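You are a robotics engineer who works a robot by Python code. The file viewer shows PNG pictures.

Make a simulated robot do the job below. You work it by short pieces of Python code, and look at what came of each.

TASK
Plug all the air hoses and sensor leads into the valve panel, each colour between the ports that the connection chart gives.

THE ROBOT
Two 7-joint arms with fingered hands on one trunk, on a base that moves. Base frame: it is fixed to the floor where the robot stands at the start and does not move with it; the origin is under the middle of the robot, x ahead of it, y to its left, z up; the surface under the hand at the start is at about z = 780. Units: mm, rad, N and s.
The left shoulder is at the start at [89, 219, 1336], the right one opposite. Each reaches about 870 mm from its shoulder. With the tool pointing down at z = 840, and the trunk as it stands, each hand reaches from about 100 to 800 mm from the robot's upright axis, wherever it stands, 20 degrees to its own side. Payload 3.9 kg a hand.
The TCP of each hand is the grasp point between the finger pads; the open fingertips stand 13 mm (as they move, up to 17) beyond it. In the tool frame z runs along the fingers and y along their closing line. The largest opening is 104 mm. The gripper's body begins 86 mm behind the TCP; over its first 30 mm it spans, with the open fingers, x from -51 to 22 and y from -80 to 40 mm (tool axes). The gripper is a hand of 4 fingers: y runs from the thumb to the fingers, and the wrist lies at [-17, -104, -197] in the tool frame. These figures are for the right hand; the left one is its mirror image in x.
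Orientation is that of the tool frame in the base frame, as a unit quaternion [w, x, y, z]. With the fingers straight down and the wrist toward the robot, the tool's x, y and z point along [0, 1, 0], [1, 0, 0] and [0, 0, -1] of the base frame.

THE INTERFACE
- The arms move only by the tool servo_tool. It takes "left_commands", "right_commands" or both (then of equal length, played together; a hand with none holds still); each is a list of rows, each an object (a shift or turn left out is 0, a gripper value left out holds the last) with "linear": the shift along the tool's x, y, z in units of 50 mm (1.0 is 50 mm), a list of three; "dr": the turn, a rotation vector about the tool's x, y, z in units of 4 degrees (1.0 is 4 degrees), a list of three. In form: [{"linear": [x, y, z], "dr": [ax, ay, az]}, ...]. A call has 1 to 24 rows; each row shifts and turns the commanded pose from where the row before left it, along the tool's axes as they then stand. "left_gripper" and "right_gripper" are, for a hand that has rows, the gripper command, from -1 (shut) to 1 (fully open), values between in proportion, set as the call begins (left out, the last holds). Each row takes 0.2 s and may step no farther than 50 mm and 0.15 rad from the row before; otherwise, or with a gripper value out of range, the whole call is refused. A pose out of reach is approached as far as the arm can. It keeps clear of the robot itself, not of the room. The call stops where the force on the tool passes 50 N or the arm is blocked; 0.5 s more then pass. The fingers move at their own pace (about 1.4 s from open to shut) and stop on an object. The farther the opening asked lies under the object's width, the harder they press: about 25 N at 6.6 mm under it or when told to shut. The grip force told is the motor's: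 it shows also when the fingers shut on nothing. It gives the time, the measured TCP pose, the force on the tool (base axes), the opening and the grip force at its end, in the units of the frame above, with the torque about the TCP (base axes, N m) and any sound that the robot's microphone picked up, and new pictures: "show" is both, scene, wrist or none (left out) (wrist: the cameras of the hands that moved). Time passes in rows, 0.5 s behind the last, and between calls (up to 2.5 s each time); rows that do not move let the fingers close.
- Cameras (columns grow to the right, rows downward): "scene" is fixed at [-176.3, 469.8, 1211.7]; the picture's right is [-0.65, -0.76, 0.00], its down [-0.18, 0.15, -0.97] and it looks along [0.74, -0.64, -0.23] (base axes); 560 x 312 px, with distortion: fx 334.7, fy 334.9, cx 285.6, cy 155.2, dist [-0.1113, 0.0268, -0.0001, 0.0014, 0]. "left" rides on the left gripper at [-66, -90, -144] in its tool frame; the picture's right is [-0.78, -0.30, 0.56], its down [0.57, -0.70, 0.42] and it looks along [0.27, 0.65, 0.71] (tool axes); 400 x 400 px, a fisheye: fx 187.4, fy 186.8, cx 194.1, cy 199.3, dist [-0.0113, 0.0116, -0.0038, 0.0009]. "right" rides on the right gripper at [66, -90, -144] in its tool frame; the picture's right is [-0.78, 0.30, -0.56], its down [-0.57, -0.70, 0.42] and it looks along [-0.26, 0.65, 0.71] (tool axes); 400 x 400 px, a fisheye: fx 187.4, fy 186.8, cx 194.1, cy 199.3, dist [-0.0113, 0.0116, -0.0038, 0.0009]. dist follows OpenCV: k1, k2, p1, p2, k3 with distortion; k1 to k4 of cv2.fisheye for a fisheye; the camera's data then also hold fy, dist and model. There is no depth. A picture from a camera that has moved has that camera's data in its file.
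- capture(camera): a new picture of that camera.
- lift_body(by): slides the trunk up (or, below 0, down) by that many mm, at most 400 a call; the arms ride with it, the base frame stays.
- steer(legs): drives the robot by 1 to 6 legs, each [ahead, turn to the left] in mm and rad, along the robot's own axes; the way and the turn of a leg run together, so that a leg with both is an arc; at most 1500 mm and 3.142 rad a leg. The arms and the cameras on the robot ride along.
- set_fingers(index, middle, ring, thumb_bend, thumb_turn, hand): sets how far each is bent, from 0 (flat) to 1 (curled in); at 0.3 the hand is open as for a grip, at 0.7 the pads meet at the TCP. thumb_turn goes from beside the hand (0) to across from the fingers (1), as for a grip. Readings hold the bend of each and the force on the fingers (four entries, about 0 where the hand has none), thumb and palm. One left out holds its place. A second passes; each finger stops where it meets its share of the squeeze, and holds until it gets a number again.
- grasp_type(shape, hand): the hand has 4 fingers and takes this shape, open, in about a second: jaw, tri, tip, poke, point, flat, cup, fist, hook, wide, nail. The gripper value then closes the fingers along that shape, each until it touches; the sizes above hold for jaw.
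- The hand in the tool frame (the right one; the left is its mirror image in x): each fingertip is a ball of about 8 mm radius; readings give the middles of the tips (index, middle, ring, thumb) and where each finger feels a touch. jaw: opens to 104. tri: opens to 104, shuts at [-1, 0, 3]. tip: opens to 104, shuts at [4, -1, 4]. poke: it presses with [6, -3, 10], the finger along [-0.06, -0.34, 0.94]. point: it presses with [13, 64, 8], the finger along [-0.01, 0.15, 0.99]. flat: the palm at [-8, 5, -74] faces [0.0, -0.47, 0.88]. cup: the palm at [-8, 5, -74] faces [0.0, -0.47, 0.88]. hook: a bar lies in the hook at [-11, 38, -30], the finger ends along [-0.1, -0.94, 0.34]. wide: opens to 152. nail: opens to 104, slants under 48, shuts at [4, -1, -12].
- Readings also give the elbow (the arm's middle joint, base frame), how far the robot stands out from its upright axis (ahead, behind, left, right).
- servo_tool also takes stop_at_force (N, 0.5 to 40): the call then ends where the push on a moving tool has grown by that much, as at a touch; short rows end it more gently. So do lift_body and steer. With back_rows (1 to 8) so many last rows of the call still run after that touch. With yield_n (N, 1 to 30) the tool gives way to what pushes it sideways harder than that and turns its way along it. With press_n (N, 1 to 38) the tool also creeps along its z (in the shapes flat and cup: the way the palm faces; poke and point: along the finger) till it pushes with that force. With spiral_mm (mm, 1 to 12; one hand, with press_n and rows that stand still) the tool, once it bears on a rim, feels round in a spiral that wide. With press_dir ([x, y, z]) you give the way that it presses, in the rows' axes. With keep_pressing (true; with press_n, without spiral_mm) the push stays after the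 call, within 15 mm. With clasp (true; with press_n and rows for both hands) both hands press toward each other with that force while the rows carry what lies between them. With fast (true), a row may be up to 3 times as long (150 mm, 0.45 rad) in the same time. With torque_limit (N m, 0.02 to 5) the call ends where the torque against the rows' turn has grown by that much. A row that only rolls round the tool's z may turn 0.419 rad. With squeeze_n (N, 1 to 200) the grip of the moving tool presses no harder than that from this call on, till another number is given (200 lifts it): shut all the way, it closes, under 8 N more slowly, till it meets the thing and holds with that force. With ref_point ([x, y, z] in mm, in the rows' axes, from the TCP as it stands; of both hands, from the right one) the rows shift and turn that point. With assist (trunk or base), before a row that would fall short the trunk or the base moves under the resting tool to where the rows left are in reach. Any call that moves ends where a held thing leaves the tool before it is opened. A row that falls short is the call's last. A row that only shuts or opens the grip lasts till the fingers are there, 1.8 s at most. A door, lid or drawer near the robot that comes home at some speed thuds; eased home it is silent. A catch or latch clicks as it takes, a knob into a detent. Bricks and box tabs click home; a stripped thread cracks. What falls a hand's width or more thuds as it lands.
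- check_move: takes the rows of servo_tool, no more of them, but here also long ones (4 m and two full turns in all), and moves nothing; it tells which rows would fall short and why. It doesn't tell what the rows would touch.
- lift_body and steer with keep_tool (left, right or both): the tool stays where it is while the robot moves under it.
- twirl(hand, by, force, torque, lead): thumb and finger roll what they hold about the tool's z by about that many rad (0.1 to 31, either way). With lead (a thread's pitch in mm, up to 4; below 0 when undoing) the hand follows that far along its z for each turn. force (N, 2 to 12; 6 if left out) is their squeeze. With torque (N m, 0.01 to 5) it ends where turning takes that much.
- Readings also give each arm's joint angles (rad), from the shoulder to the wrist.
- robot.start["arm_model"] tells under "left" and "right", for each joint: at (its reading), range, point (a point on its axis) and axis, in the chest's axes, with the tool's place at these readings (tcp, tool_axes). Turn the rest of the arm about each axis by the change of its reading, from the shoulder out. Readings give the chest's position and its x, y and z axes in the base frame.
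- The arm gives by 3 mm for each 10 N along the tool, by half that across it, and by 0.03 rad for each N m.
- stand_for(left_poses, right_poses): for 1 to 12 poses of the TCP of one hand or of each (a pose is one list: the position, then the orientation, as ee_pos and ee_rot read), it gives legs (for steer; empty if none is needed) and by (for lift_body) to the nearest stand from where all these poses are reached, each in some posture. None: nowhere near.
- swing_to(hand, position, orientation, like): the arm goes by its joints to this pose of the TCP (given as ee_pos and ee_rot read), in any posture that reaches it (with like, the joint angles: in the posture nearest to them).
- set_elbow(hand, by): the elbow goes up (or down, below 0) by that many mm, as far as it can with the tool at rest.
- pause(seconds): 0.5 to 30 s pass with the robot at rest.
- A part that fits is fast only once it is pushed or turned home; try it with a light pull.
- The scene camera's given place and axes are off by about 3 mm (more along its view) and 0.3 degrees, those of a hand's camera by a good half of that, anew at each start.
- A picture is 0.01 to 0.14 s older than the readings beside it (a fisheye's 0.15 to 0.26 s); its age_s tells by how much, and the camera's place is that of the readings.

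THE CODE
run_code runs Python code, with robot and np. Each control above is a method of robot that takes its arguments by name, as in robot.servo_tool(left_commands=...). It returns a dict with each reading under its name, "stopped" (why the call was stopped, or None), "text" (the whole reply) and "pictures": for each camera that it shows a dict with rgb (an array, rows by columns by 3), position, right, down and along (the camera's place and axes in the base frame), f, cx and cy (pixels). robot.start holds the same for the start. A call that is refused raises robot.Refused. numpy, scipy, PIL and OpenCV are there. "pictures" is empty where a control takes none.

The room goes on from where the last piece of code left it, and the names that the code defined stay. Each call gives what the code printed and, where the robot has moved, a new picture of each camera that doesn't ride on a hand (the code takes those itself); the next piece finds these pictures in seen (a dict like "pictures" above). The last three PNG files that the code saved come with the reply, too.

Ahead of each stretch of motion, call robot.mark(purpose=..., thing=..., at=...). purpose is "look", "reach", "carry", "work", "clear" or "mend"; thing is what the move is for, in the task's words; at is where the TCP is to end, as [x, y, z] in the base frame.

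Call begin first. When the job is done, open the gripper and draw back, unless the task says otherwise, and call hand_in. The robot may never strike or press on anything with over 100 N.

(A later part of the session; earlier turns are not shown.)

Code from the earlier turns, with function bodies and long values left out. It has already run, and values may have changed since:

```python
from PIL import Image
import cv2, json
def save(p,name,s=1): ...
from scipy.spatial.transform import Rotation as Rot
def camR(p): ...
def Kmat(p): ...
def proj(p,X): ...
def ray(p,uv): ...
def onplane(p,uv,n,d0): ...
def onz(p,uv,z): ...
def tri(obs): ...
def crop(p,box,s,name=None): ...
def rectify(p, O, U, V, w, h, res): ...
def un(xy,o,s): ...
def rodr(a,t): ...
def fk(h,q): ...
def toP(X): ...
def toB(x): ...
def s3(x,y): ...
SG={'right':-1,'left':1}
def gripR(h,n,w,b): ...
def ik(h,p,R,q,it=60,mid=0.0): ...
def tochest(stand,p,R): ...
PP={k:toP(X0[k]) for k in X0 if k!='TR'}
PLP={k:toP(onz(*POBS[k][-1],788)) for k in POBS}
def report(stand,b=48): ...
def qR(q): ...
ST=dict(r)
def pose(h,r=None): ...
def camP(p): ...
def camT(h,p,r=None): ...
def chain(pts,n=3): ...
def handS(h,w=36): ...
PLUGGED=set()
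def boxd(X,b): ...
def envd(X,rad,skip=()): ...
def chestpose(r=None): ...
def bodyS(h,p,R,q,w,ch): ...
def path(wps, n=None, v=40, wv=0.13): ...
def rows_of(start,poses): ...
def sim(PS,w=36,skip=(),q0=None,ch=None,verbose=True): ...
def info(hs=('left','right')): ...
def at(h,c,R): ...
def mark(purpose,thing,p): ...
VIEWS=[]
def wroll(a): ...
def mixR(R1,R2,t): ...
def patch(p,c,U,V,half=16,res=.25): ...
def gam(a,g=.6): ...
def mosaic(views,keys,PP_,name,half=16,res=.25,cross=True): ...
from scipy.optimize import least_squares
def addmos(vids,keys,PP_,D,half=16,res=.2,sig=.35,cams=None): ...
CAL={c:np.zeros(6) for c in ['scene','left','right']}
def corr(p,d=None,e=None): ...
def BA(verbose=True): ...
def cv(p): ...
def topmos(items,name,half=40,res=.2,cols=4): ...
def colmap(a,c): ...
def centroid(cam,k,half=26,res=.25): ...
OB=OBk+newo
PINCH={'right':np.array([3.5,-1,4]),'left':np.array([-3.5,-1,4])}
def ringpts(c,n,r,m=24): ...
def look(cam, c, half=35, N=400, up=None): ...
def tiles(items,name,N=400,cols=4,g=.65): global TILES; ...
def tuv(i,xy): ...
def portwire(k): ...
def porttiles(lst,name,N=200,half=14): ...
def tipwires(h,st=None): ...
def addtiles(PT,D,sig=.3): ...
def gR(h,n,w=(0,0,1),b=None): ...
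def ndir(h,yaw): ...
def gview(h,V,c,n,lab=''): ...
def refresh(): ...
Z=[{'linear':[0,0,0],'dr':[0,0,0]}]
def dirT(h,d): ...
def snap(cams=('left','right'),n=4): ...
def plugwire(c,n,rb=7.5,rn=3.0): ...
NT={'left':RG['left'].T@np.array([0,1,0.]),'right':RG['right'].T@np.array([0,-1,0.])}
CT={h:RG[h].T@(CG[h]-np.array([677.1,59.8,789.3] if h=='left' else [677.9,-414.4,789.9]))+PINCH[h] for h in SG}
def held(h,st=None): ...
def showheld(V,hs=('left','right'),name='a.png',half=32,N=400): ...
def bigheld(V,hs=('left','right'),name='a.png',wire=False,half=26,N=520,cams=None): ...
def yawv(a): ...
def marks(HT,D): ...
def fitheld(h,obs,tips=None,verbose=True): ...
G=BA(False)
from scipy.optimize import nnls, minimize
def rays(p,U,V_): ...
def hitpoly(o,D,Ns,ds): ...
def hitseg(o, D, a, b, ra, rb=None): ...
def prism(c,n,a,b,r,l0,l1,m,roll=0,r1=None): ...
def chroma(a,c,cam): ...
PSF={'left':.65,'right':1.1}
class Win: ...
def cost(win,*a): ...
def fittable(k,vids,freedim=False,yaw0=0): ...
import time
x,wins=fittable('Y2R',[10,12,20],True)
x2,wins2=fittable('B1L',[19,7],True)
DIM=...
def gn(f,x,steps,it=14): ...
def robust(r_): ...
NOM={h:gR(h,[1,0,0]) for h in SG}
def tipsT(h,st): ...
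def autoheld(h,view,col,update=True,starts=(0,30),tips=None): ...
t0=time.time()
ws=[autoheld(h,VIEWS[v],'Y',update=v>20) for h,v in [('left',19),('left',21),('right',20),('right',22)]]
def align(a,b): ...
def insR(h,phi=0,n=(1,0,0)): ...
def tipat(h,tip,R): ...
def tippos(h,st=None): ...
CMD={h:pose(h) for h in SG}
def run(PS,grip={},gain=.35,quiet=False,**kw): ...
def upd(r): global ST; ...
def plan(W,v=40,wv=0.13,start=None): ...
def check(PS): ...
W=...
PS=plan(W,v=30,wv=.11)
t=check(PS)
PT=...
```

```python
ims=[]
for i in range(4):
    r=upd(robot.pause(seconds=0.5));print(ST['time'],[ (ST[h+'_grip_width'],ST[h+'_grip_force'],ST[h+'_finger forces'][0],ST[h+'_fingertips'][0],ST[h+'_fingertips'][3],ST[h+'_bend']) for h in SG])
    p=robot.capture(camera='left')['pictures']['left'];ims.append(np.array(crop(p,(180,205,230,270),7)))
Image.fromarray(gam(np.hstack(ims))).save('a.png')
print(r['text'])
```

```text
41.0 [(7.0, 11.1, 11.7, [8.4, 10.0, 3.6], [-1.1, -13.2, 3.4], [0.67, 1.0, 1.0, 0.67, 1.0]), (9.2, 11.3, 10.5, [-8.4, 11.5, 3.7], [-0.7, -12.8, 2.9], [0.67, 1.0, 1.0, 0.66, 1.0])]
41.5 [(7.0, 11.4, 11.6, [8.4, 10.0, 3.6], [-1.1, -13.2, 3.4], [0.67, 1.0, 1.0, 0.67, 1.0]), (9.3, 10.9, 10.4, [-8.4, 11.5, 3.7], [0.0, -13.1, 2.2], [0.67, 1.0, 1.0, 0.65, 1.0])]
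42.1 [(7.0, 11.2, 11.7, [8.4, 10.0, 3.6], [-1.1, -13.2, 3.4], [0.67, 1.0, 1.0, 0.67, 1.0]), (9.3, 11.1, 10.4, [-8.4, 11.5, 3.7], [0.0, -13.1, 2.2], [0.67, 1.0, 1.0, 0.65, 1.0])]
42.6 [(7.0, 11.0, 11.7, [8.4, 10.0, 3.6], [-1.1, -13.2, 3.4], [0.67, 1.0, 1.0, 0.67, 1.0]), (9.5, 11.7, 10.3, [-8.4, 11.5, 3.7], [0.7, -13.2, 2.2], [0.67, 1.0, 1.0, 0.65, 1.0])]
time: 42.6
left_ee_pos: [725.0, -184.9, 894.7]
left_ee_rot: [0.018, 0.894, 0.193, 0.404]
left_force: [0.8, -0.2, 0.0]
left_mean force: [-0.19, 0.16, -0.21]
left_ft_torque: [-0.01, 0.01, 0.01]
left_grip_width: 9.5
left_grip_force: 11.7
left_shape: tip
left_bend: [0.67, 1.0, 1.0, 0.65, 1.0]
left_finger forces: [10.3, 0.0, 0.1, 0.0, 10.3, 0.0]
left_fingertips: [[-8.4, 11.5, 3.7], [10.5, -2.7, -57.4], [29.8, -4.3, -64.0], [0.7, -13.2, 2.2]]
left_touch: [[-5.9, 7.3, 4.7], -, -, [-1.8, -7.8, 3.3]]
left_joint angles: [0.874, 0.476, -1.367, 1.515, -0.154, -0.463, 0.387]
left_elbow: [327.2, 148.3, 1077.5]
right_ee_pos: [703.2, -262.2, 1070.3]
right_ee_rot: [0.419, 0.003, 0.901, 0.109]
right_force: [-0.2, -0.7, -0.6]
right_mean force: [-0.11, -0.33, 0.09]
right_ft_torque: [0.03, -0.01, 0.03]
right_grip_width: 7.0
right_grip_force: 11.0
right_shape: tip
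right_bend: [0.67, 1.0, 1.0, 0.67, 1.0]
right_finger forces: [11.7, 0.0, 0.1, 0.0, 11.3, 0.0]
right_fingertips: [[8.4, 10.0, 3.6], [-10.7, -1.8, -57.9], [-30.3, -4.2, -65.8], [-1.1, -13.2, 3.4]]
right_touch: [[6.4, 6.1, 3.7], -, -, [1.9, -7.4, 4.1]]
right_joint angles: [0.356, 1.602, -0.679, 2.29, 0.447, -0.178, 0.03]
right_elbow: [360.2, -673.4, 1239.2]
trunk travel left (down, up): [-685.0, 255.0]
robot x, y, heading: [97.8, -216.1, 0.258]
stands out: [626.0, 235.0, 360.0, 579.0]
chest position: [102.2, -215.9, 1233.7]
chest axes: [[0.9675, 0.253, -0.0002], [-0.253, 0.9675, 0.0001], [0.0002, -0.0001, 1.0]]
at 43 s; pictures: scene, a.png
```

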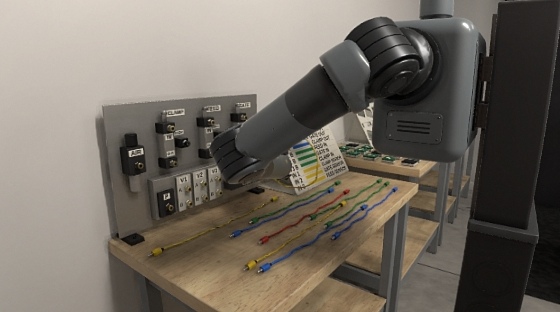

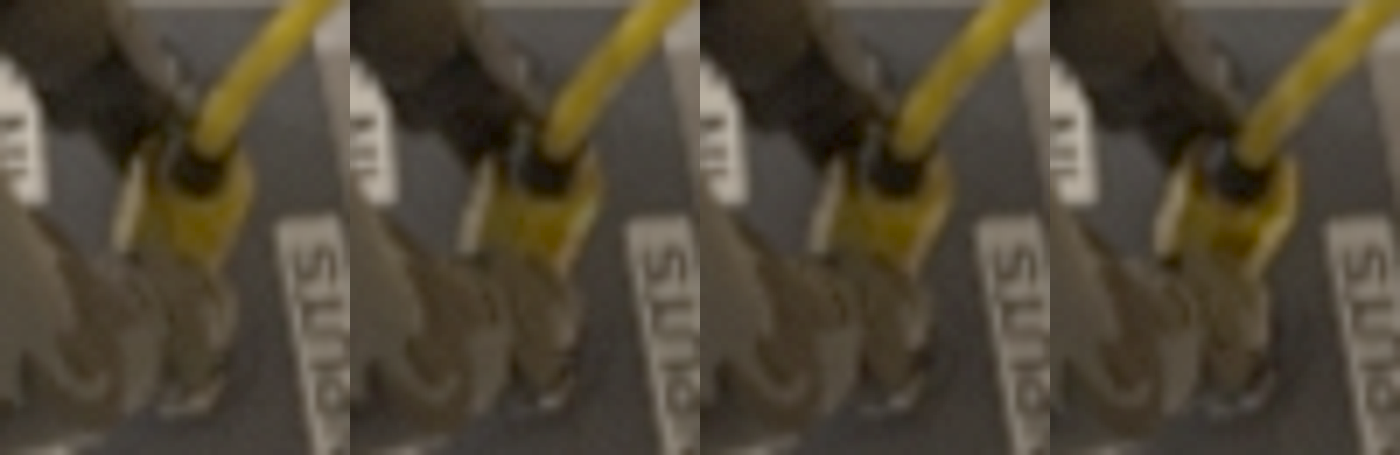

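```python
print(ST['left_touch'])
def touchT(h,st):
    t=st.get(h+'_touch')
    try: return np.array([t[0],t[3]],float).reshape(2,3)
    except Exception: return None
def autoheld(h,view,col,update=True,starts=(30,),tips=None):
    cam=corr(view);st=view['st'];p,R=view['tool']
    Q=NOM[h]
    cq=dict(cam);cq['position']=Q@((cam['position']-p)@R-PINCH[h])
    for k in ['right','down','along']: cq[k]=Q@(cam[k]@R)
    T=(tipsT(h,st)-PINCH[h])@Q.T;mid=T.mean(0);pl=T[0]-T[1];pl/=np.linalg.norm(pl)
    tc=touchT(h,st);tcq=None
    if tc is not None:
        tcq=(tc-PINCH[h])@Q.T;mid=(mid+2*tcq.mean(0))/3
    c0=Q@(CT[h]-PINCH[h]);n0=Q@NT[h];dm=DIM['Y' if col=='Y' else 'A']
    w=Win(cq,mid+[-4,0,-3],col,half=19)
    back=Q@np.array([0,-.25,-1.]);back/=np.linalg.norm(back);th=T[1]
    w.occ=hitseg(w.o,w.D,th-2*back,th+25*back,7.5)
    mk=w.down(np.isfinite(hitseg(w.o,w.D,th-3*back,th+25*back,8.8,10)));w.w*=np.clip(1-2*mk,0,1)
    def g(x): n=np.array([1,x[3],x[4]]);return x[:3],n/np.linalg.norm(n)
    def f(x):
        c,n=g(x);r_,reg=w.model(c,n,x[5],x[6:8],dm);d=c-mid
        return np.r_[robust(r_),np.sqrt(reg/.06),d@pl/.5,n@pl/.1,(d@n+1)/2,(d[2]+1.5)/2,n[2]/.3,x[6]/.5,(x[7]+.2)/.5]
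    best=None
    for ro in starts:
        s=gn(f,np.r_[c0,n0[1]/n0[0],n0[2]/n0[0],np.radians(ro),0,-.2],[.5,.3,.3,.02,.02,.08,.04,.04])
        if best is None or s[1]<best[1]: best=s
    x,e,C=best;f(x);c,n=g(x);Jt=np.c_[np.eye(3),[0,26,0],[0,0,26]];sd=np.sqrt(np.diag(Jt@C[:5,:5]@Jt.T))
    print(h,'v%d'%view['id'],'c',c.round(1),'yaw %.1f pitch %.1f roll %.0f'%(np.degrees(np.arctan(x[3])),np.degrees(np.arctan(x[4])),np.degrees(x[5])),'tip',(c+26*n).round(1),'sd',sd.round(1),'cost %.0f'%e,'| tips',T.round(1).tolist(),'touch',None if tcq is None else tcq.round(1).tolist())
    if update: CT[h]=Q.T@c+PINCH[h];NT[h]=Q.T@n
    return w
V=snap(('left',),n=1);w=autoheld('left',V['left'],'Y')
h='left';R=insR(h)
PS=plan({h:[tipat(h,PP['IN2']+[-14,0,2],R),tipat(h,PP['IN2']+[-7,0,0],R)]},v=10)
mark('work','plug the yellow lead into IN 2',tipat(h,PP['IN2']+[14,0,0],R)[0])
r=run(PS,squeeze_n=10);info([h])
V=snap(n=4);w2=autoheld('left',V['left'],'Y');Image.fromarray(np.vstack([w.pic(300),w2.pic(300)])).save('a.png')
print('tip',tippos('left')-PP['IN2'])
PT=porttiles([(V['left']['id'],k) for k in ['IN1','IN2','IN3','V3A','V3B']],'b.png')
its=[(cv(V[c]),(tippos('left')+PP['IN2'])/2,45,plugwire(*held('left'))+portwire('IN2'),c) for c in SG];tiles(its,'c.png',N=500)
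```

```text
[[-5.9, 7.3, 4.7], None, None, [-1.8, -7.8, 3.3]]
left v25 c [-4.8  0.6 -3.8] yaw 0.4 pitch -0.2 roll 26 tip [21.2  0.7 -3.9] sd [0.7 0.7 0.5] cost 204 | tips [[-1.1, -13.2, -0.9], [0.1, 13.0, 2.0]] touch [[0.7, -8.6, -0.5], [0.1, 7.1, 0.5]]
left end err [-1.2 -0.6 -0.1] [ 0.2   0.11 -0.3 ]
left pinch [ 684.  -339.7  877.8] F [-0.7  0.1  0. ] w 10.6 gf 4.4 tips [-8.4, 11.5, 3.7] [0.0, -14.4, 3.2] ff [4.8, 0.0, 0.0, 0.1, 4.8, 0.1] q [ 0.87  0.42 -1.35  1.41 -0.18 -0.43  0.39]
left v26 c [-4.1  1.9 -4.7] yaw -2.3 pitch -3.1 roll 23 tip [21.9  0.9 -6.1] sd [0.6 0.6 0.5] cost 206 | tips [[-1.1, -13.2, -0.9], [0.2, 14.0, 0.6]] touch [[-0.2, -7.5, -0.8], [-0.1, 7.6, 0.6]]
tip [-7.5702129  -0.54741427 -2.42086419]
at 46 s; pictures: scene, a.png, b.png, c.png
```

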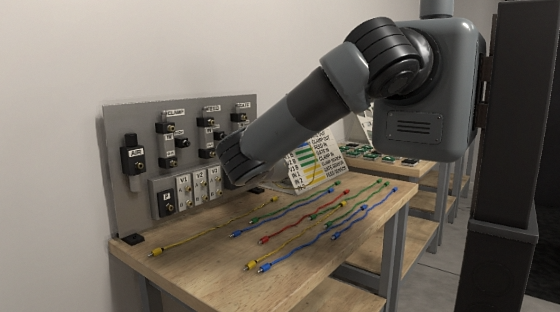

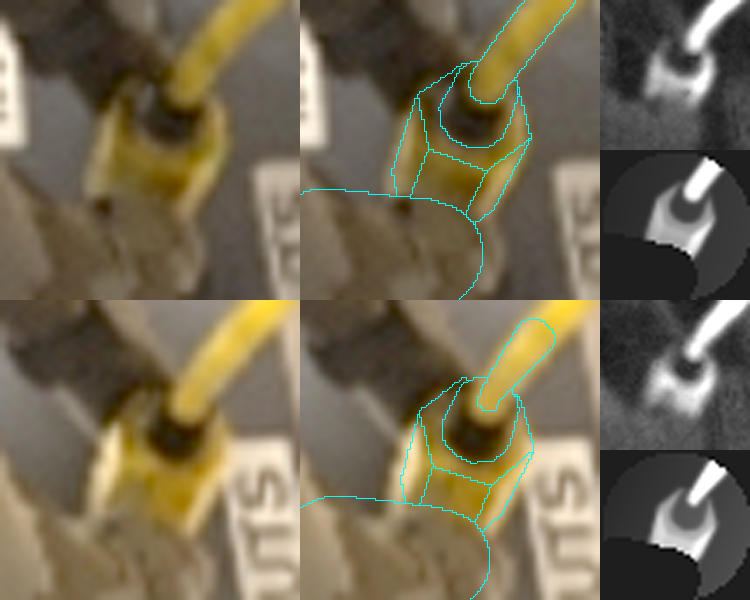

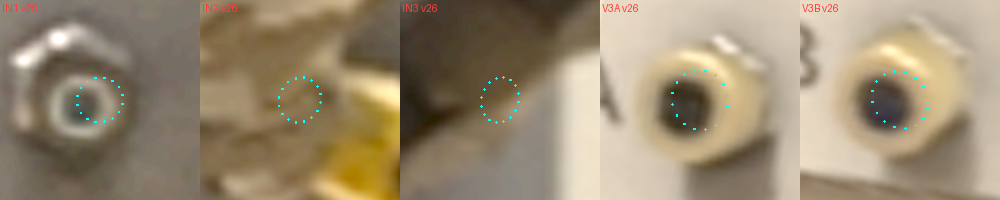

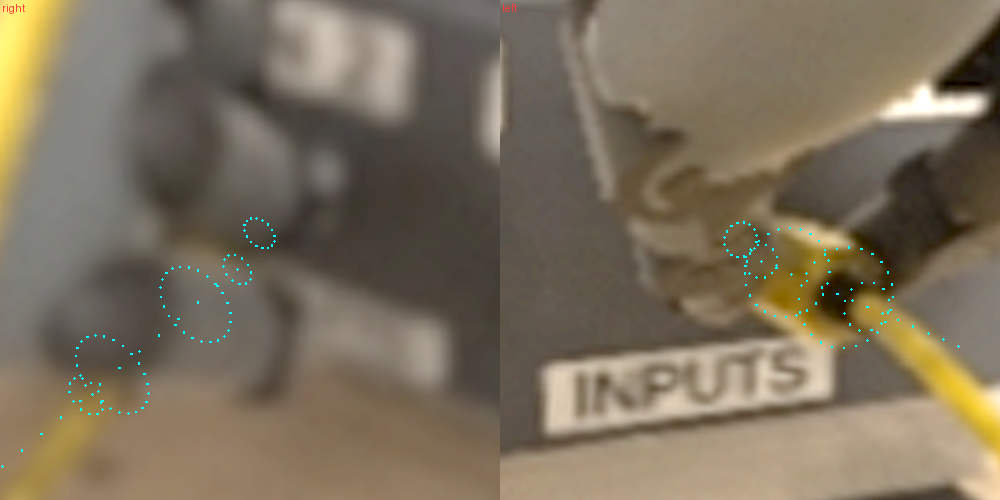

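```python
def issens(k): return k[0]=='I' or k[-1]=='S'
def findport(cam,k,search=4.5,res=.25):
    d=cam['position']-PP[k];D=np.linalg.norm(d)
    if -d[0]/D<.55 or D>420: return None
    uv=proj(cam,PP[k])[0]
    if np.hypot(uv[0]-cam['cx'],uv[1]-cam['cy'])>205-1500/D or not(1400/D<uv[0]<399-1400/D and 1400/D<uv[1]<399-1400/D): return None
    ro=7.2 if not issens(k) else 6.
    a=patch(cam,PP[k],[0,-1,0],[0,0,-1],ro+search+.3,res).astype(np.float32).mean(-1)
    m=int(ro/res);yy,xx=np.mgrid[-m-8:m+9,-m-8:m+9]*res;rr=np.hypot(xx,yy)
    t=np.where(rr<4.15,0,np.where(rr<8.2,1,.5)) if not issens(k) else np.where(rr<2.7,0,np.where(rr<4.8,1,.3))
    t=cv2.GaussianBlur(t.astype(np.float32),(0,0),PSF[cam['cam']]*D/187/res)[8:-8,8:-8];mask=(rr<=ro)[8:-8,8:-8].astype(np.float32)
    c=cv2.matchTemplate(a,t,cv2.TM_CCOEFF_NORMED,mask=mask);c=np.nan_to_num(c,nan=-1,posinf=-1,neginf=-1)
    j,i=np.unravel_index(c.argmax(),c.shape)
    if c.max()<(.8 if not issens(k) else .7) or min(i,j)==0 or i==c.shape[1]-1 or j==c.shape[0]-1: return None
    di=.5*(c[j,i-1]-c[j,i+1])/(c[j,i-1]-2*c[j,i]+c[j,i+1]);dj=.5*(c[j-1,i]-c[j+1,i])/(c[j-1,i]-2*c[j,i]+c[j+1,i])
    dx=(i+di+m+.5-a.shape[1]/2)*res;dy=(j+dj+m+.5-a.shape[0]/2)*res
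    return proj(cam,PP[k]+[0,-dx,-dy])[0],np.array([-dx,-dy]),float(c.max()),D
def localize(view,verbose=True,add=True):
    h=view['cam'];cam=corr(view);p,R=view['tool'];obs={}
    for k in PP:
        if k in PLUGGED: continue
        z=findport(cam,k)
        if z: obs[k]=z
    def tf(x):
        Re=Rot.from_rotvec(np.radians(x[3:])).as_matrix();return Re,p+x[:3]
    def f(x):
        Re,p2=tf(x);c=dict(cam);c['position']=p2+Re@(cam['position']-p)
        for k in ['right','down','along']: c[k]=Re@cam[k]
        res=[x[:3]/.9,x[3:]/.2]
        for k,z in obs.items(): res.append((proj(c,PP[k])[0]-z[0])/np.hypot(.3,.3*187/z[3]))
        return np.concatenate(res)
    s=least_squares(f,np.zeros(6),loss='soft_l1',f_scale=1.5);Re,p2=tf(s.x)
    view['true']=(p2,Re@R);view['dx']=s.x
    if verbose: print('loc v%d'%view['id'],s.x.round(2),{k:z[1].round(1).tolist() for k,z in obs.items()},'rms %.1f'%np.sqrt((s.fun[6:]**2).mean() if obs else 0))
    if add and not view.get('added'):
        view['added']=True
        for k,z in obs.items():
            if np.linalg.norm(z[1])<4 and not any(o[0]==view['id'] and o[1]==k for o in OB): OB.append((view['id'],k,z[0],.35))
    return view['true']
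for v in [9,10,11,12,13,14,15,16,19,20,21,22,23,24,25,26,27]: localize(VIEWS[v],add=v in(11,12,23,24,26))
r=upd(robot.servo_tool(left_commands=Z*3,squeeze_n=16));info(['left'])
for i in range(3):
    r=upd(robot.pause(seconds=1));print(ST['left_grip_force'],ST['left_finger forces'],ST['left_fingertips'][3],ST['left_touch'])
```

```text
loc v9 [ 0.32 -0.18  0.65 -0.06  0.04  0.01] {'CO': [0.3, -0.2], 'P': [0.3, -0.6], 'V1A': [0.3, -0.9], 'V1B': [0.1, -0.9]} rms 0.3
loc v10 [ 0.7   1.11 -0.06 -0.09  0.09 -0.02] {'GO': [-1.8, 1.3], 'IN1': [-1.4, 0.4], 'IN2': [-1.5, 0.2]} rms 0.3
loc v11 [ 0.17  1.05  0.61 -0.09  0.05  0.02] {'CO': [-1.0, -0.1], 'V1A': [-1.3, -0.7], 'V1B': [-1.2, -0.8]} rms 0.3
loc v12 [ 0.2   0.43 -0.56 -0.06  0.06 -0.01] {'GO': [-0.9, 1.3], 'IN1': [-0.7, 0.8], 'IN2': [-0.6, 0.9]} rms 0.3
loc v13 [ 0.26 -0.18  0.89 -0.06  0.04  0.  ] {'CO': [0.3, -0.3], 'V1A': [0.1, -0.9], 'V1B': [0.2, -1.1]} rms 0.2
loc v14 [ 0.34  0.22 -0.87 -0.06  0.05 -0.02] {'IN1': [-0.4, 1.2], 'IN2': [-0.6, 1.3]} rms 0.2
loc v15 [ 0.54 -0.8  -0.02 -0.01  0.06  0.02] {'CO': [1.1, 1.1], 'V1A': [0.9, 0.4], 'V1B': [1.1, 0.0]} rms 0.2
loc v16 [ 0.95  0.91 -1.2  -0.11  0.08 -0.03] {'IN1': [-1.4, 1.9], 'IN2': [-2.0, 2.0]} rms 0.3
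loc v19 [ 0.28 -0.35  0.29 -0.04  0.02 -0.11] {'AIR': [1.2, -0.3], 'CI': [0.5, -0.1], 'CO': [0.7, -0.1], 'CS': [0.4, 0.4], 'GI': [0.5, -0.8], 'GO': [0.5, -0.6], 'P': [0.6, -0.4], 'V1A': [0.7, -0.6], 'V1B': [0.7, -0.4], 'V2A': [0.4, -0.4], 'V2B': [0.6, -0.1], 'V3B': [0.6, -0.3]} rms 0.3
loc v20 [ 0.25 -0.26 -0.21  0.03  0.   -0.01] {'FO': [0.3, 0.1], 'GS': [0.3, 0.6], 'V2A': [0.4, -0.3], 'V2B': [0.2, 0.5], 'V3A': [0.8, -0.4], 'V3B': [0.8, -0.1]} rms 0.4
loc v21 [-0.28 -0.7   1.24 -0.08  0.01 -0.08] {'CS': [1.0, -1.2], 'FI': [0.7, -1.5], 'FO': [0.9, -1.2], 'FS': [0.9, -1.1], 'V1A': [1.2, -1.1], 'V1B': [1.2, -0.8], 'V2A': [1.2, -1.0], 'V2B': [1.4, -0.8], 'V3A': [1.4, -0.8], 'V3B': [1.3, -0.6]} rms 0.3
loc v22 [ 0.27 -0.47  0.47  0.03 -0.06 -0.06] {'FO': [1.2, -1.6], 'GI': [0.8, -0.7], 'GO': [0.7, -1.2], 'GS': [0.8, -0.4], 'V3A': [1.2, -0.4]} rms 0.5
loc v23 [-0.32 -0.55  1.2   0.   -0.04 -0.03] {'FS': [0.3, -1.3], 'GO': [0.8, -1.5], 'V3A': [0.5, -1.5], 'V3B': [0.5, -1.2], 'IN1': [1.0, -1.0]} rms 0.4
loc v24 [ 0.08  0.05  0.02 -0.01 -0.03 -0.01] {'FI': [-0.2, 0.2], 'FO': [0.6, -0.5]} rms 0.3
loc v25 [-0.36 -0.81  1.4   0.   -0.06 -0.04] {'FS': [0.5, -1.6], 'GO': [1.1, -1.8], 'V3A': [0.8, -1.7], 'V3B': [0.8, -1.4], 'IN1': [1.2, -1.2]} rms 0.5
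loc v26 [ 0.07 -2.27  0.93  0.08 -0.02 -0.04] {'V3A': [2.4, -1.4], 'V3B': [2.5, -1.1], 'IN1': [2.5, -1.0]} rms 0.3
loc v27 [ 0.12 -0.01  0.01 -0.01 -0.02 -0.03] {'FI': [0.1, 0.1], 'FO': [0.7, -0.4]} rms 0.2
left pinch [ 684.  -339.3  877.7] F [-0.6 -0.2  0.6] w 9.5 gf 7.3 tips [-8.4, 11.5, 3.7] [0.0, -14.4, 3.2] ff [6.6, 0.1, 0.1, 0.0, 6.5, 0.1] q [ 0.87  0.42 -1.35  1.41 -0.18 -0.43  0.39]
7.3 [6.4, 0.0, 0.0, 0.0, 6.5, 0.0] [0.0, -14.4, 3.2] [[-5.8, 5.9, 3.8], None, None, [-1.5, -7.7, 3.9]]
7.0 [6.4, 0.0, 0.0, 0.1, 6.5, 0.0] [0.0, -14.4, 3.2] [[-6.3, 6.2, 4.4], None, None, [-1.2, -8.7, 3.3]]
7.3 [6.5, 0.0, 0.0, 0.0, 6.5, 0.1] [0.0, -14.4, 3.2] [[-5.3, 5.8, 3.8], None, None, [-0.7, -8.2, 2.9]]
at 50 s; pictures: scene
```

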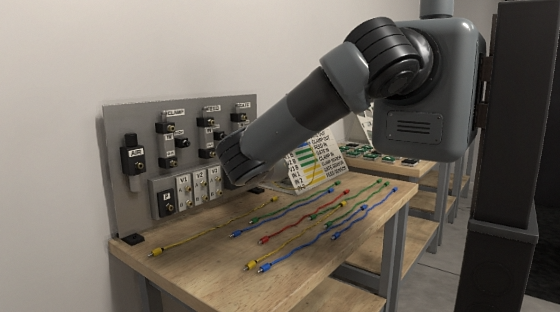

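```python
def measure(h,col,n=3,pic='a.png'):
    V=snap((h,),n=n);v=V[h];w=autoheld(h,v,col)
    if pic: Image.fromarray(w.pic(300)).save(pic)
    p,R=localize(v);return v,p,R,w
def trueTip(h,p,R): return p+R@(CT[h]+26*NT[h]),R@NT[h]
def relmove(h,p,R,wps,**kw):
    # wps are given for the true pose (p,R); map them on the commanded pose
    pc,Rc=CMD[h];Re=Rc@R.T
    return plan({h:[(pc+(a-p),Re@b) for a,b in wps]},**kw)
def rpt(h,k):
    p,R=pose(h);t,n=trueTip(h,p,R);print(h,'tip-port (reading)',(t-PP[k]).round(1),'n',n.round(3),'F',toP(ST[h+'_force']).round(1),'T',toP(ST[h+'_ft_torque']).round(2),'gf',ST[h+'_grip_force'],'ff',ST[h+'_finger forces'],'touch',ST.get(h+'_touch'))
h='left';k='IN2'
r=upd(robot.servo_tool(left_commands=Z*2,squeeze_n=200));info([h])
v,p,R,w=measure(h,'Y');t,n=trueTip(h,p,R);print('tip',t-PP[k],n)
```

```text
left pinch [ 683.9 -339.4  877.7] F [ 0.1 -0.4  0.3] w 9.1 gf 11.3 tips [-8.4, 11.5, 3.7] [1.5, -13.4, 2.4] ff [10.2, 0.0, 0.1, 0.1, 10.1, 0.1] q [ 0.87  0.42 -1.35  1.41 -0.18 -0.43  0.39]
left v28 c [-1.8  0.8 -4.6] yaw -4.0 pitch -0.2 roll 29 tip [24.2 -1.  -4.7] sd [0.7 0.7 0.6] cost 168 | tips [[-1.1, -13.2, -0.9], [0.7, 13.4, 2.4]] touch [[-0.2, -7.7, -0.2], [1.2, 6.5, 2.5]]
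loc v28 [ 0.06 -2.21  0.91  0.08 -0.02 -0.04] {'V3A': [2.3, -1.4], 'V3B': [2.4, -1.1], 'IN1': [2.4, -1.0]} rms 0.3
tip [-5.25360315 -4.31676154 -0.19558547] [ 0.99670487 -0.08107952 -0.00234801]
at 50 s; pictures: scene, a.png
```

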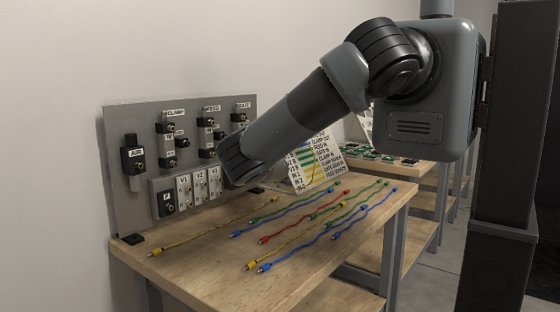

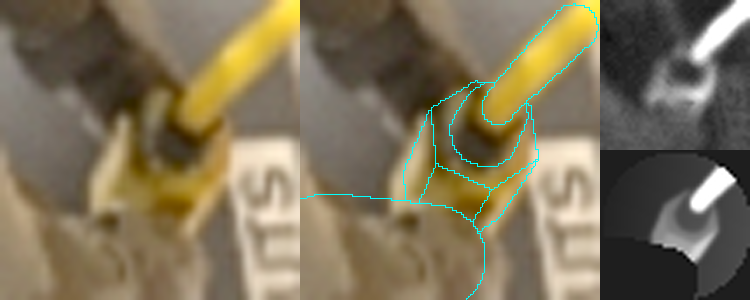

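```python
def setheld(h,tip,yaw,pitch):
    Q=NOM[h];n=np.array([1,np.tan(np.radians(yaw)),np.tan(np.radians(pitch))]);n/=np.linalg.norm(n)
    NT[h]=Q.T@n;CT[h]=Q.T@(np.array(tip,float)-26*n)+PINCH[h]
setheld(h,[23,0,-3.6],-1.5,1)
t,n=trueTip(h,p,R);print('tip',t-PP[k],n)
R2=insR(h)
PS=relmove(h,p,R,[tipat(h,PP[k]+[-4,0,0],R2)],v=5);r=run(PS,gain=0);rpt(h,k)
def feed(h,d,n,**kw):
    pc,Rc=CMD[h];PS={h:[(pc+np.array(d,float)*(i+1)/n,Rc) for i in range(n)]}
    return run(PS,gain=0,quiet=True,**kw)
r=feed(h,[18,0,0],9,stop_at_force=3);rpt(h,k)
V=snap(n=3)
its=[(cv(V[c]),PP[k]-[10,0,0],45,plugwire(*held(h))+portwire(k),c) for c in SG];tiles(its,'c.png',N=500)
```

```text
tip [-6.40905095 -3.31586255  0.93329459] [ 0.99908438 -0.03845716  0.0187472 ]
left end err [-1.5 -0.4  0.4] [ 0.16 -0.25 -0.13]
left tip-port (reading) [-4.7  1.9 -0.2] n [1.    0.002 0.005] F [0.  0.2 0.3] T [ 0.01  0.02 -0.01] gf 10.8 ff [10.3, 0.0, 0.1, 0.1, 10.5, 0.0] touch [[-6.5, 6.2, 4.0], None, None, [-0.2, -7.1, 2.5]]
>> stopped in row 6 (left hand): the force on the tool changed by as much as was asked; the commanded pose now lies on the row's line, as far along as the tool got
left tip-port (reading) [ 2.9  1.8 -0.1] n [1.    0.001 0.005] F [-0.  -1.5 -1.5] T [-0.02  0.02 -0.02] gf 17.9 ff [17.4, 0.0, 0.0, 0.0, 15.8, 0.0] touch [[-5.7, 6.8, 3.6], None, None, [-0.5, -6.8, 3.9]]
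at 53 s; pictures: scene, c.png
```

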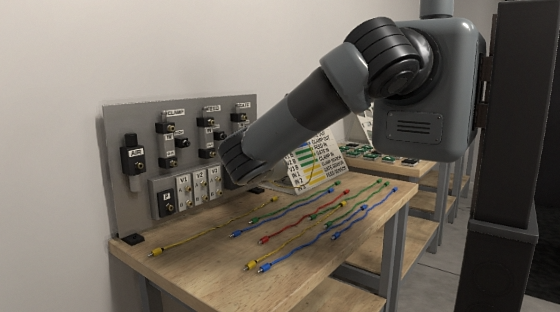

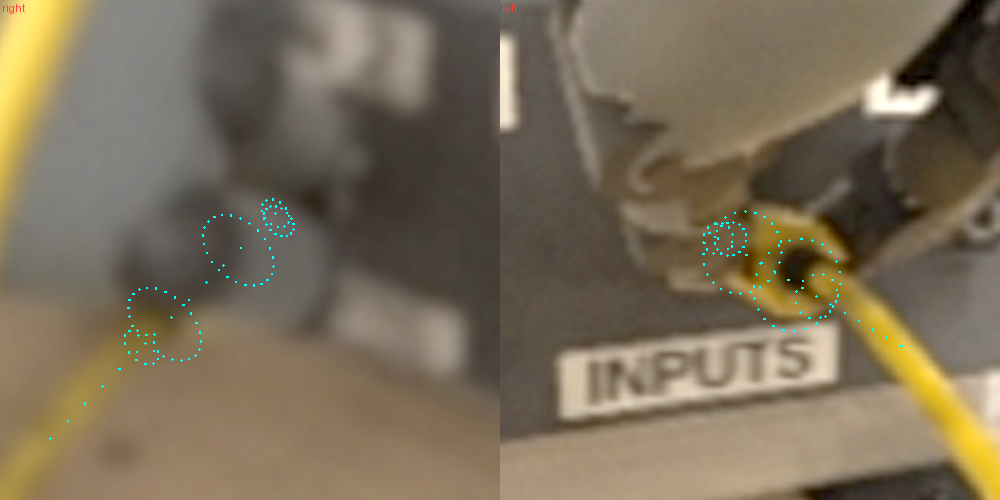

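```python
r=feed(h,[0,-.6,-.6],1);rpt(h,k)
r=feed(h,[14,0,0],7,stop_at_force=7);rpt(h,k)
V=snap(n=3)
its=[(cv(V[c]),PP[k]-[10,0,0],45,plugwire(*held(h))+portwire(k),c) for c in SG];tiles(its,'c.png',N=500)
```

```text
left tip-port (reading) [ 3.   1.3 -0.3] n [1.    0.001 0.005] F [ 0.4 -1.6 -0.4] T [-0.02 -0.01 -0.03] gf 10.9 ff [12.3, 0.0, 0.0, 0.0, 11.0, 0.0] touch [[-5.1, 5.8, 3.7], None, None, [-0.7, -7.8, 3.3]]
>> stopped in row 6 (left hand): the force on the tool changed by as much as was asked; the commanded pose now lies on the row's line, as far along as the tool got
left tip-port (reading) [ 8.   1.8 -0.6] n [1.    0.003 0.005] F [-1.6 -0.5 -1.4] T [-0.02  0.02  0.01] gf 25.2 ff [23.9, 0.0, 0.1, 0.0, 23.3, 0.1] touch [[-5.8, 6.4, 3.5], None, None, [-0.2, -6.6, 3.4]]
at 55 s; pictures: scene, c.png
```

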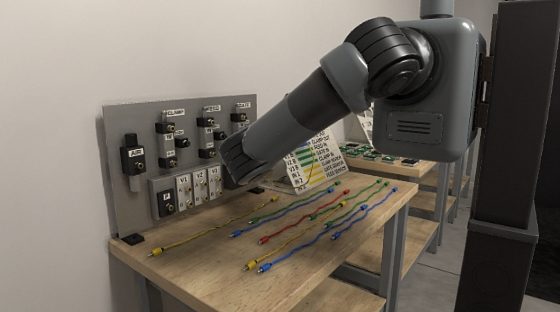

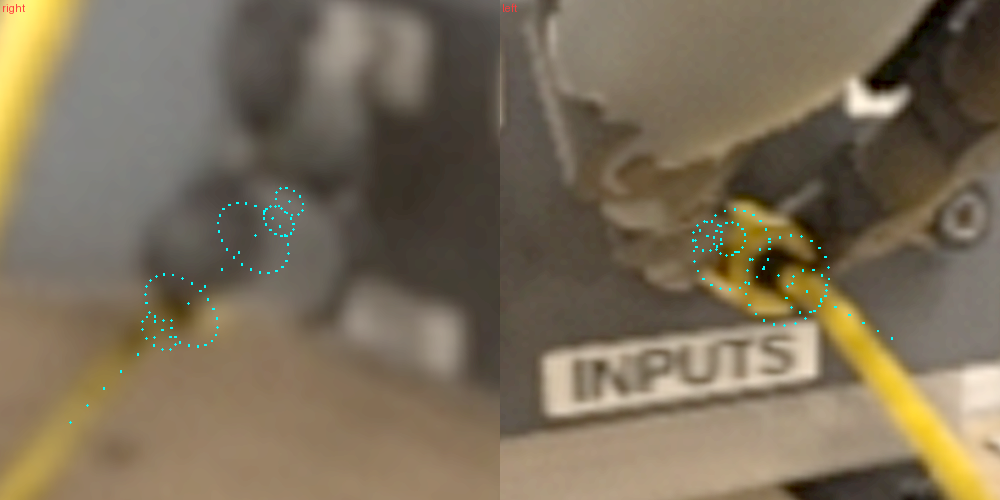

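```python
r=feed(h,[0,-.4,-.4],1)
r=feed(h,[13,0,0],10,stop_at_force=18);rpt(h,k)
V=snap(n=3)
its=[(cv(V[c]),PP[k]-[10,0,0],45,plugwire(PP[k]-[12,0,0],[1,0,0]),c) for c in SG];tiles(its,'c.png',N=500)
```

```text
>> heard: snap
left tip-port (reading) [13.7  1.1 -1.4] n [ 1.    -0.001  0.001] F [-15.7   2.5   1.1] T [0.05 0.08 0.03] gf 24.8 ff [25.9, 0.0, 0.0, 0.0, 28.3, 0.0] touch [[-6.2, 5.5, 3.8], None, None, [-1.0, -9.1, 3.3]]
at 58 s; pictures: scene, c.png
```

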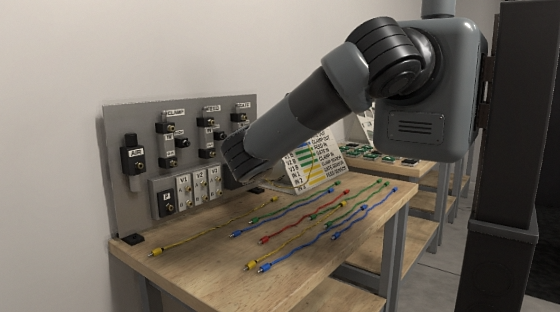

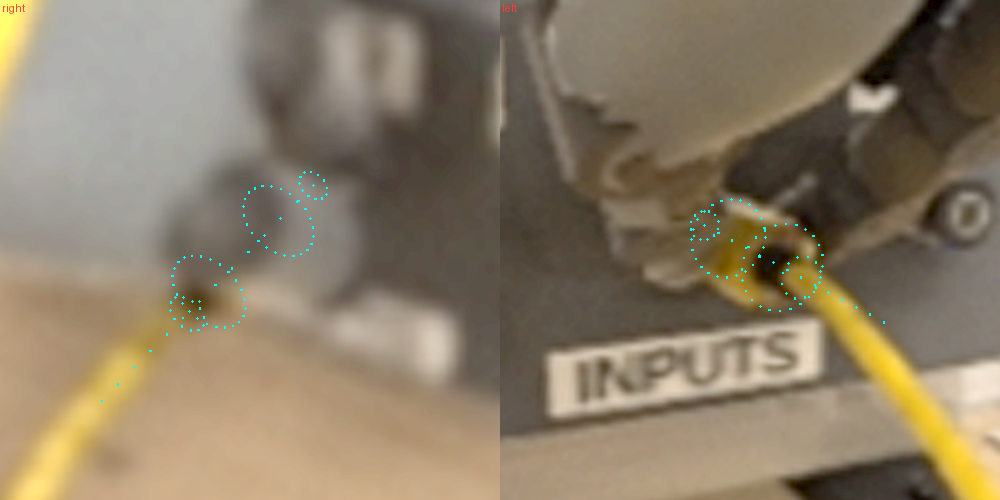

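```python
r=feed(h,[-9,0,0],3);rpt(h,k)
F=toP(ST[h+'_force'])
if F[0]>0.8:
    PLUGGED.add(k)
    pc,Rc=CMD[h]
    mark('clear','yellow sensor lead at IN 2',pc+[-60,30,70])
    r=run({h:[(pc+[1,0,0],Rc)]*2},grip={h:-.42},gain=0);info([h])
    W={'left':[(pc+[-18,0,25],Rc),(pc+[-50,50,70],Rc),at('left',[610,-150,990],gR('left',yawv(0)))]}
    PS=plan(W,v=30);q=sim(PS,30);r=run(PS)
    V=snap(('right',),n=3);w=autoheld('right',V['right'],'Y')
    h='right';k='GS'
    PS=plan({h:[tipat(h,PP[k]+[-25,-3,6],insR(h)),tipat(h,PP[k]+[-8,0,0],insR(h))]},v=20);q=sim(PS,16)
    mark('carry','yellow sensor lead to GATE SENSOR',PS[h][-1][0])
    r=run(PS);info([h])
    v,p,R,w=measure(h,'Y');t,n=trueTip(h,p,R);print('tip',t-PP[k],n)
    V=snap(('left',),n=3);save(V['left'],'b.png',2)
    its=[(cv(c),PP[k]-[10,0,0],45,plugwire(*held(h))+portwire(k),'') for c in (v,V['left'])];its.append((cv(V['left']),PP['IN2']-[10,0,0],45,plugwire(PP['IN2']-[12,0,0],[1,0,0]),''));tiles(its,'c.png',N=500)
```

```text
left tip-port (reading) [12.6  0.8 -1.5] n [1.    0.009 0.005] F [-2.5  0.2  1. ] T [-0.03  0.02  0.01] gf 24.9 ff [24.7, 0.0, 0.1, 0.0, 24.9, 0.0] touch [[-6.0, 6.0, 3.4], None, None, [-0.6, -8.1, 3.2]]
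at 59 s; pictures: scene
```

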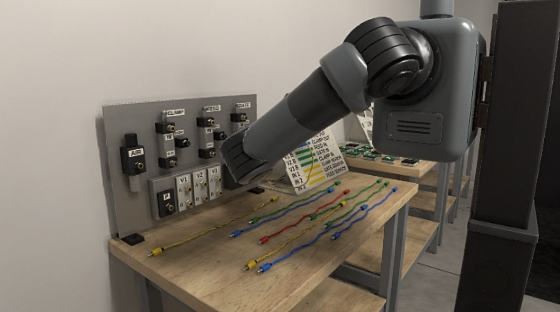

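```python
r=feed(h,[-4,0,0],2);rpt(h,k)
F=toP(ST[h+'_force'])
if F[0]>0.8:
    PLUGGED.add(k)
    pc,Rc=CMD[h]
    mark('clear','yellow sensor lead at IN 2',pc+[-60,30,70])
    r=run({h:[(pc+[1,0,0],Rc)]*2},grip={h:-.42},gain=1);info([h])
    W={'left':[(pc+[-18,0,25],Rc),(pc+[-50,50,70],Rc),at('left',[610,-150,990],gR('left',yawv(0)))]}
    PS=plan(W,v=30);q=sim(PS,30);r=run(PS)
    V=snap(('right',),n=3);w=autoheld('right',V['right'],'Y')
    h='right';k='GS'
    PS=plan({h:[tipat(h,PP[k]+[-25,-3,6],insR(h)),tipat(h,PP[k]+[-8,0,0],insR(h))]},v=20);q=sim(PS,16)
    mark('carry','yellow sensor lead to GATE SENSOR',PS[h][-1][0])
    r=run(PS);info([h])
    v,p,R,w=measure(h,'Y');t,n=trueTip(h,p,R);print('tip',t-PP[k],n)
    V=snap(('left',),n=3);save(V['left'],'b.png',2)
    its=[(cv(c),PP[k]-[10,0,0],45,plugwire(*held(h))+portwire(k),'') for c in (v,V['left'])];its.append((cv(V['left']),PP['IN2']-[10,0,0],45,plugwire(PP['IN2']-[12,0,0],[1,0,0]),''));tiles(its,'c.png',N=500)
```

```text
left tip-port (reading) [11.8  1.7 -2.1] n [1.    0.007 0.005] F [ 6.5 -1.5  1. ] T [-0.   -0.05 -0.05] gf 25.0 ff [23.4, 0.1, 0.1, 0.1, 22.1, 0.0] touch [[-5.9, 5.7, 4.3], None, None, [-1.0, -7.2, 2.2]]
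left end err [ 0.4  2.2 -1.3] [-0.06  0.24 -0.17]
left pinch [ 700.5 -336.2  875.2] F [ 0.6 -0.6  0.2] w 12.6 gf 0.0 tips [-7.7, 13.3, 5.7] [1.2, -15.4, 1.9] ff [0.2, 0.0, 0.1, 0.0, 0.0, 0.1] q [ 0.87  0.38 -1.32  1.35 -0.16 -0.43  0.39]
left n 10 ikerr 0 margin (np.float64(0.33), 9, 4) q [ 0.78  1.22 -1.24  2.18 -0.01 -0.41  0.37] [('IN2', (7.5, 0, 10)), ('inblk', (25.8, 0, 0)), ('IN3', (26.4, 0, 0)), ('IN1', (27.7, 0, 10))]
arm-arm (52, 2)
left end err [-0.9 -1.6  1.6] [0.28 0.05 0.02]
right v35 c [-2.5 -0.7 -2.6] yaw 5.4 pitch -0.7 roll 28 tip [23.4  1.8 -2.9] sd [0.9 0.8 0.9] cost 62 | tips [[-0.9, 11.4, -0.5], [-0.0, -12.8, 2.5]] touch [[-0.5, 7.1, -1.0], [0.5, -7.3, -0.1]]
right n 6 ikerr 0 margin (np.float64(0.22), 0, 4) q [ 0.57  1.25 -0.85  2.13  0.43 -0.46 -0.02] [('GS', (20.5, 5, 0)), ('GI', (33.2, 5, 36)), ('Gsens', (34.3, 5, 0)), ('Gcyl', (34.9, 5, 0))]
arm-arm (146, 4)
right end err [ 1.3  0.2 -0.9] [0.15 0.04 0.12]
right pinch [ 683.1 -364.3 1029. ] F [-0.5  0.5 -0.1] w 7.7 gf 11.5 tips [7.6, 9.8, 3.6] [-0.4, -12.3, 3.6] ff [11.7, 0.0, 0.0, 0.0, 11.4, 0.0] q [ 0.57  1.25 -0.85  2.12  0.43 -0.45 -0.03]
right v36 c [-0.6 -0.8 -4.2] yaw 6.1 pitch -1.3 roll 33 tip [25.3  2.  -4.8] sd [0.9 0.7 0.7] cost 95 | tips [[-0.9, 11.4, -0.5], [1.0, -12.0, 1.0]] touch [[-0.3, 7.7, 0.0], [0.2, -7.1, -0.5]]
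loc v36 [ 0.1  -0.16  0.56  0.17  0.04 -0.04] {'FI': [1.0, -1.2], 'FO': [0.3, -1.6], 'GO': [0.1, -0.6], 'V3A': [-0.4, -0.8]} rms 0.3
tip [-4.71115684  0.17099421 -2.2292581 ] [ 0.99982406  0.01350383 -0.01301923]
at 65 s; pictures: scene, a.png, b.png, c.png
```

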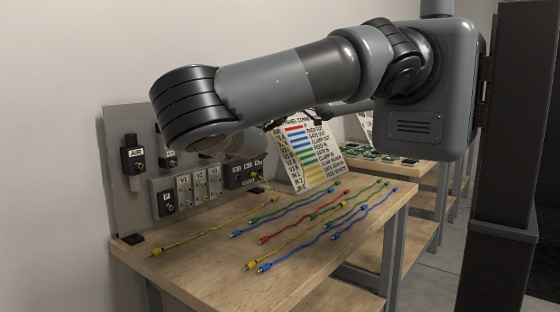

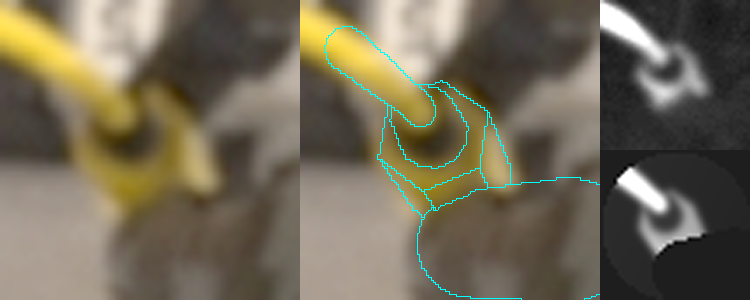

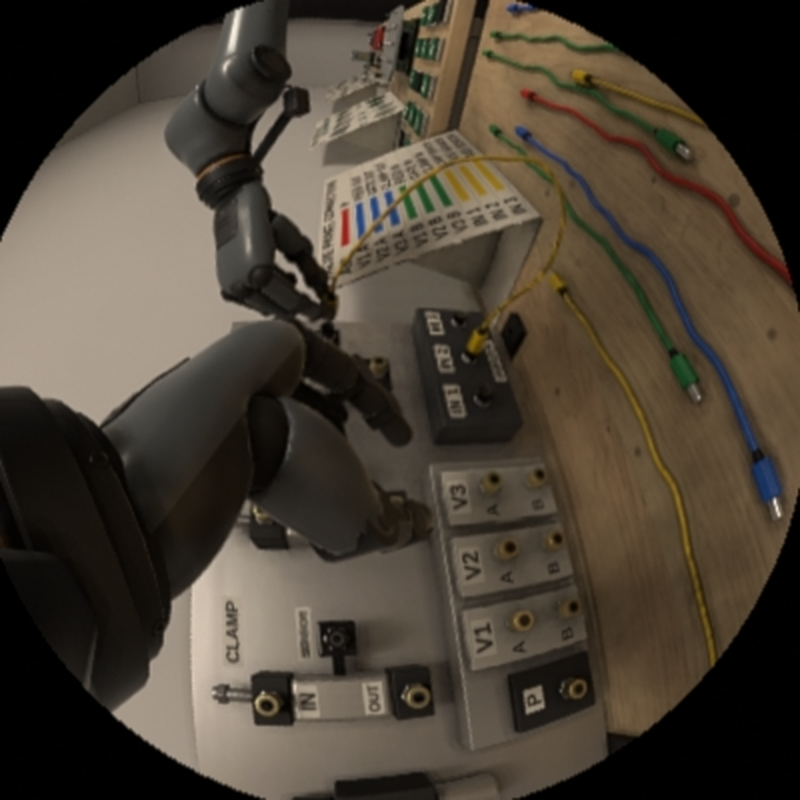

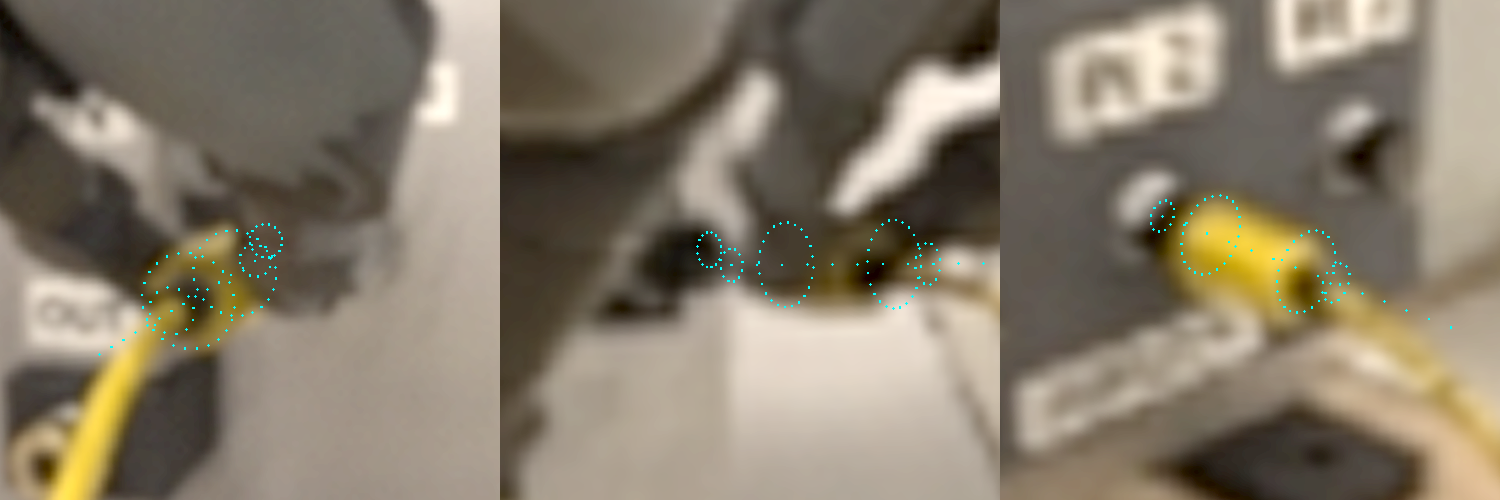

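```python
def depth(h,k): p,R=pose(h);return (trueTip(h,p,R)[0]-PP[k])[0]
def enter(h,k,p,R,phi=0,off=(0,0),stop=4.5):
    R2=insR(h,phi);o=np.array([0,off[0],off[1]])
    t,n=trueTip(h,p,R);u0=min((t-PP[k])[0]+1,-3.5)
    wp=[tipat(h,PP[k]+o+[u0,0,0],R2)]
    PS=relmove(h,p,R,wp,v=4);r=run(PS,gain=0,quiet=True)
    r=feed(h,[7.5-u0,0,0],5,stop_at_force=stop);rpt(h,k)
    return depth(h,k)>4 and toP(ST[h+'_force'])[0]>-3.5
def home(h,k,d=14):
    F=toP(ST[h+'_force']);lat=np.clip(F[1:]*.4,-1,1)
    r=feed(h,[d,lat[0],lat[1]],7,stop_at_force=22);rpt(h,k)
    return 'snap' in r['text'] or 'click' in r['text']
def tug(h,k):
    F=toP(ST[h+'_force']);d=min(-F[0]*.55+3,16)
    r=feed(h,[-d,0,0],3);rpt(h,k);F=toP(ST[h+'_force'])
    if F[0]<1.5 and depth(h,k)>8:
        r=feed(h,[-(3.5-F[0])*.55,0,0],1);rpt(h,k);F=toP(ST[h+'_force'])
    return F[0]>1.2
def letgo(h,k,g=-.42):
    F=toP(ST[h+'_force']);pc,Rc=CMD[h]
    r=run({h:[(pc+[np.clip(F[0]*.45,0,4),0,0],Rc)]*5},grip={h:g},gain=.5,quiet=True);print('open',ST[h+'_grip_width']);PLUGGED.add(k)
mark('work','plug the yellow lead into GATE SENSOR',tipat(h,PP[k]+[14,0,0],insR(h))[0])
ok=enter(h,k,p,R,off=(0,-.5))
if ok: ok=home(h,k)
if ok: ok=tug(h,k)
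print(ok)
V=snap(n=3)
its=[(cv(V[c]),PP[k]-[10,0,0],45,plugwire(PP[k]-[12,0,0],[1,0,0]),c) for c in SG];tiles(its,'c.png',N=400)
```

```text
>> stopped in row 4 (right hand): the force on the tool changed by as much as was asked; the commanded pose now lies on the row's line, as far along as the tool got
right tip-port (reading) [-0.5 -1.   1. ] n [1.    0.001 0.005] F [-2.2 -0.8  0.3] T [ 0.03  0.03 -0.02] gf 20.3 ff [19.0, 0.0, 0.0, 0.0, 17.9, 0.0] touch [[5.8, 4.9, 4.1], None, None, [1.9, -9.5, 4.5]]
False
at 68 s; pictures: scene, c.png
```

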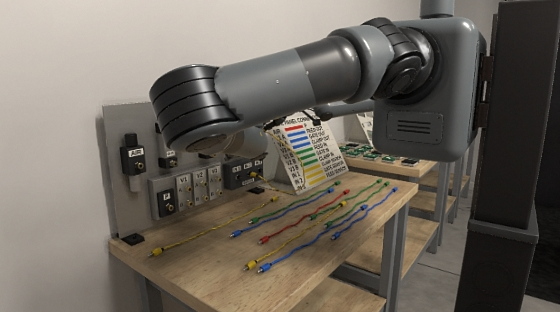

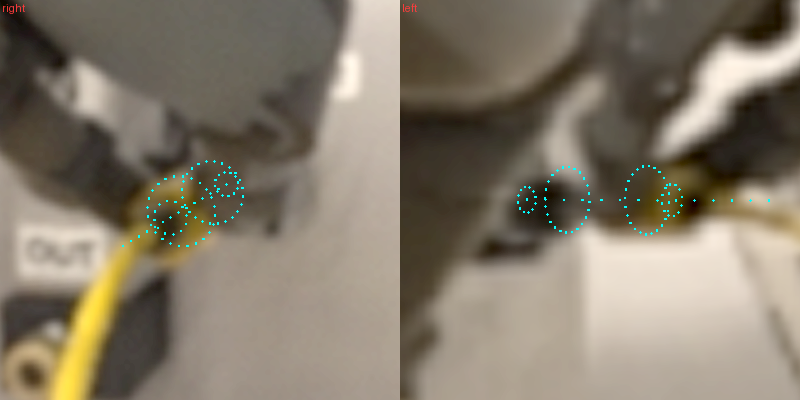

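```python
v,p,R,w=measure(h,'Y');t,n=trueTip(h,p,R);print('tip',t-PP[k],n)
```

```text
right v40 c [-3.  -1.9 -4.8] yaw 4.7 pitch -3.5 roll 39 tip [22.9  0.3 -6.4] sd [0.8 0.8 0.7] cost 106 | tips [[-1.4, 10.4, -0.5], [1.2, -12.7, 2.1]] touch [[-0.1, 6.2, -0.5], [0.6, -8.7, -0.7]]
loc v40 [ 0.49 -0.61  0.93  0.1   0.02 -0.11] {'FI': [2.4, -1.5], 'FO': [1.7, -2.0], 'GO': [0.7, -1.3], 'V3A': [1.4, -1.3]} rms 0.5
tip [-2.57864929 -3.09301503  0.20619647] [ 0.99914416 -0.02551356 -0.0325577 ]
at 68 s; pictures: a.png
```

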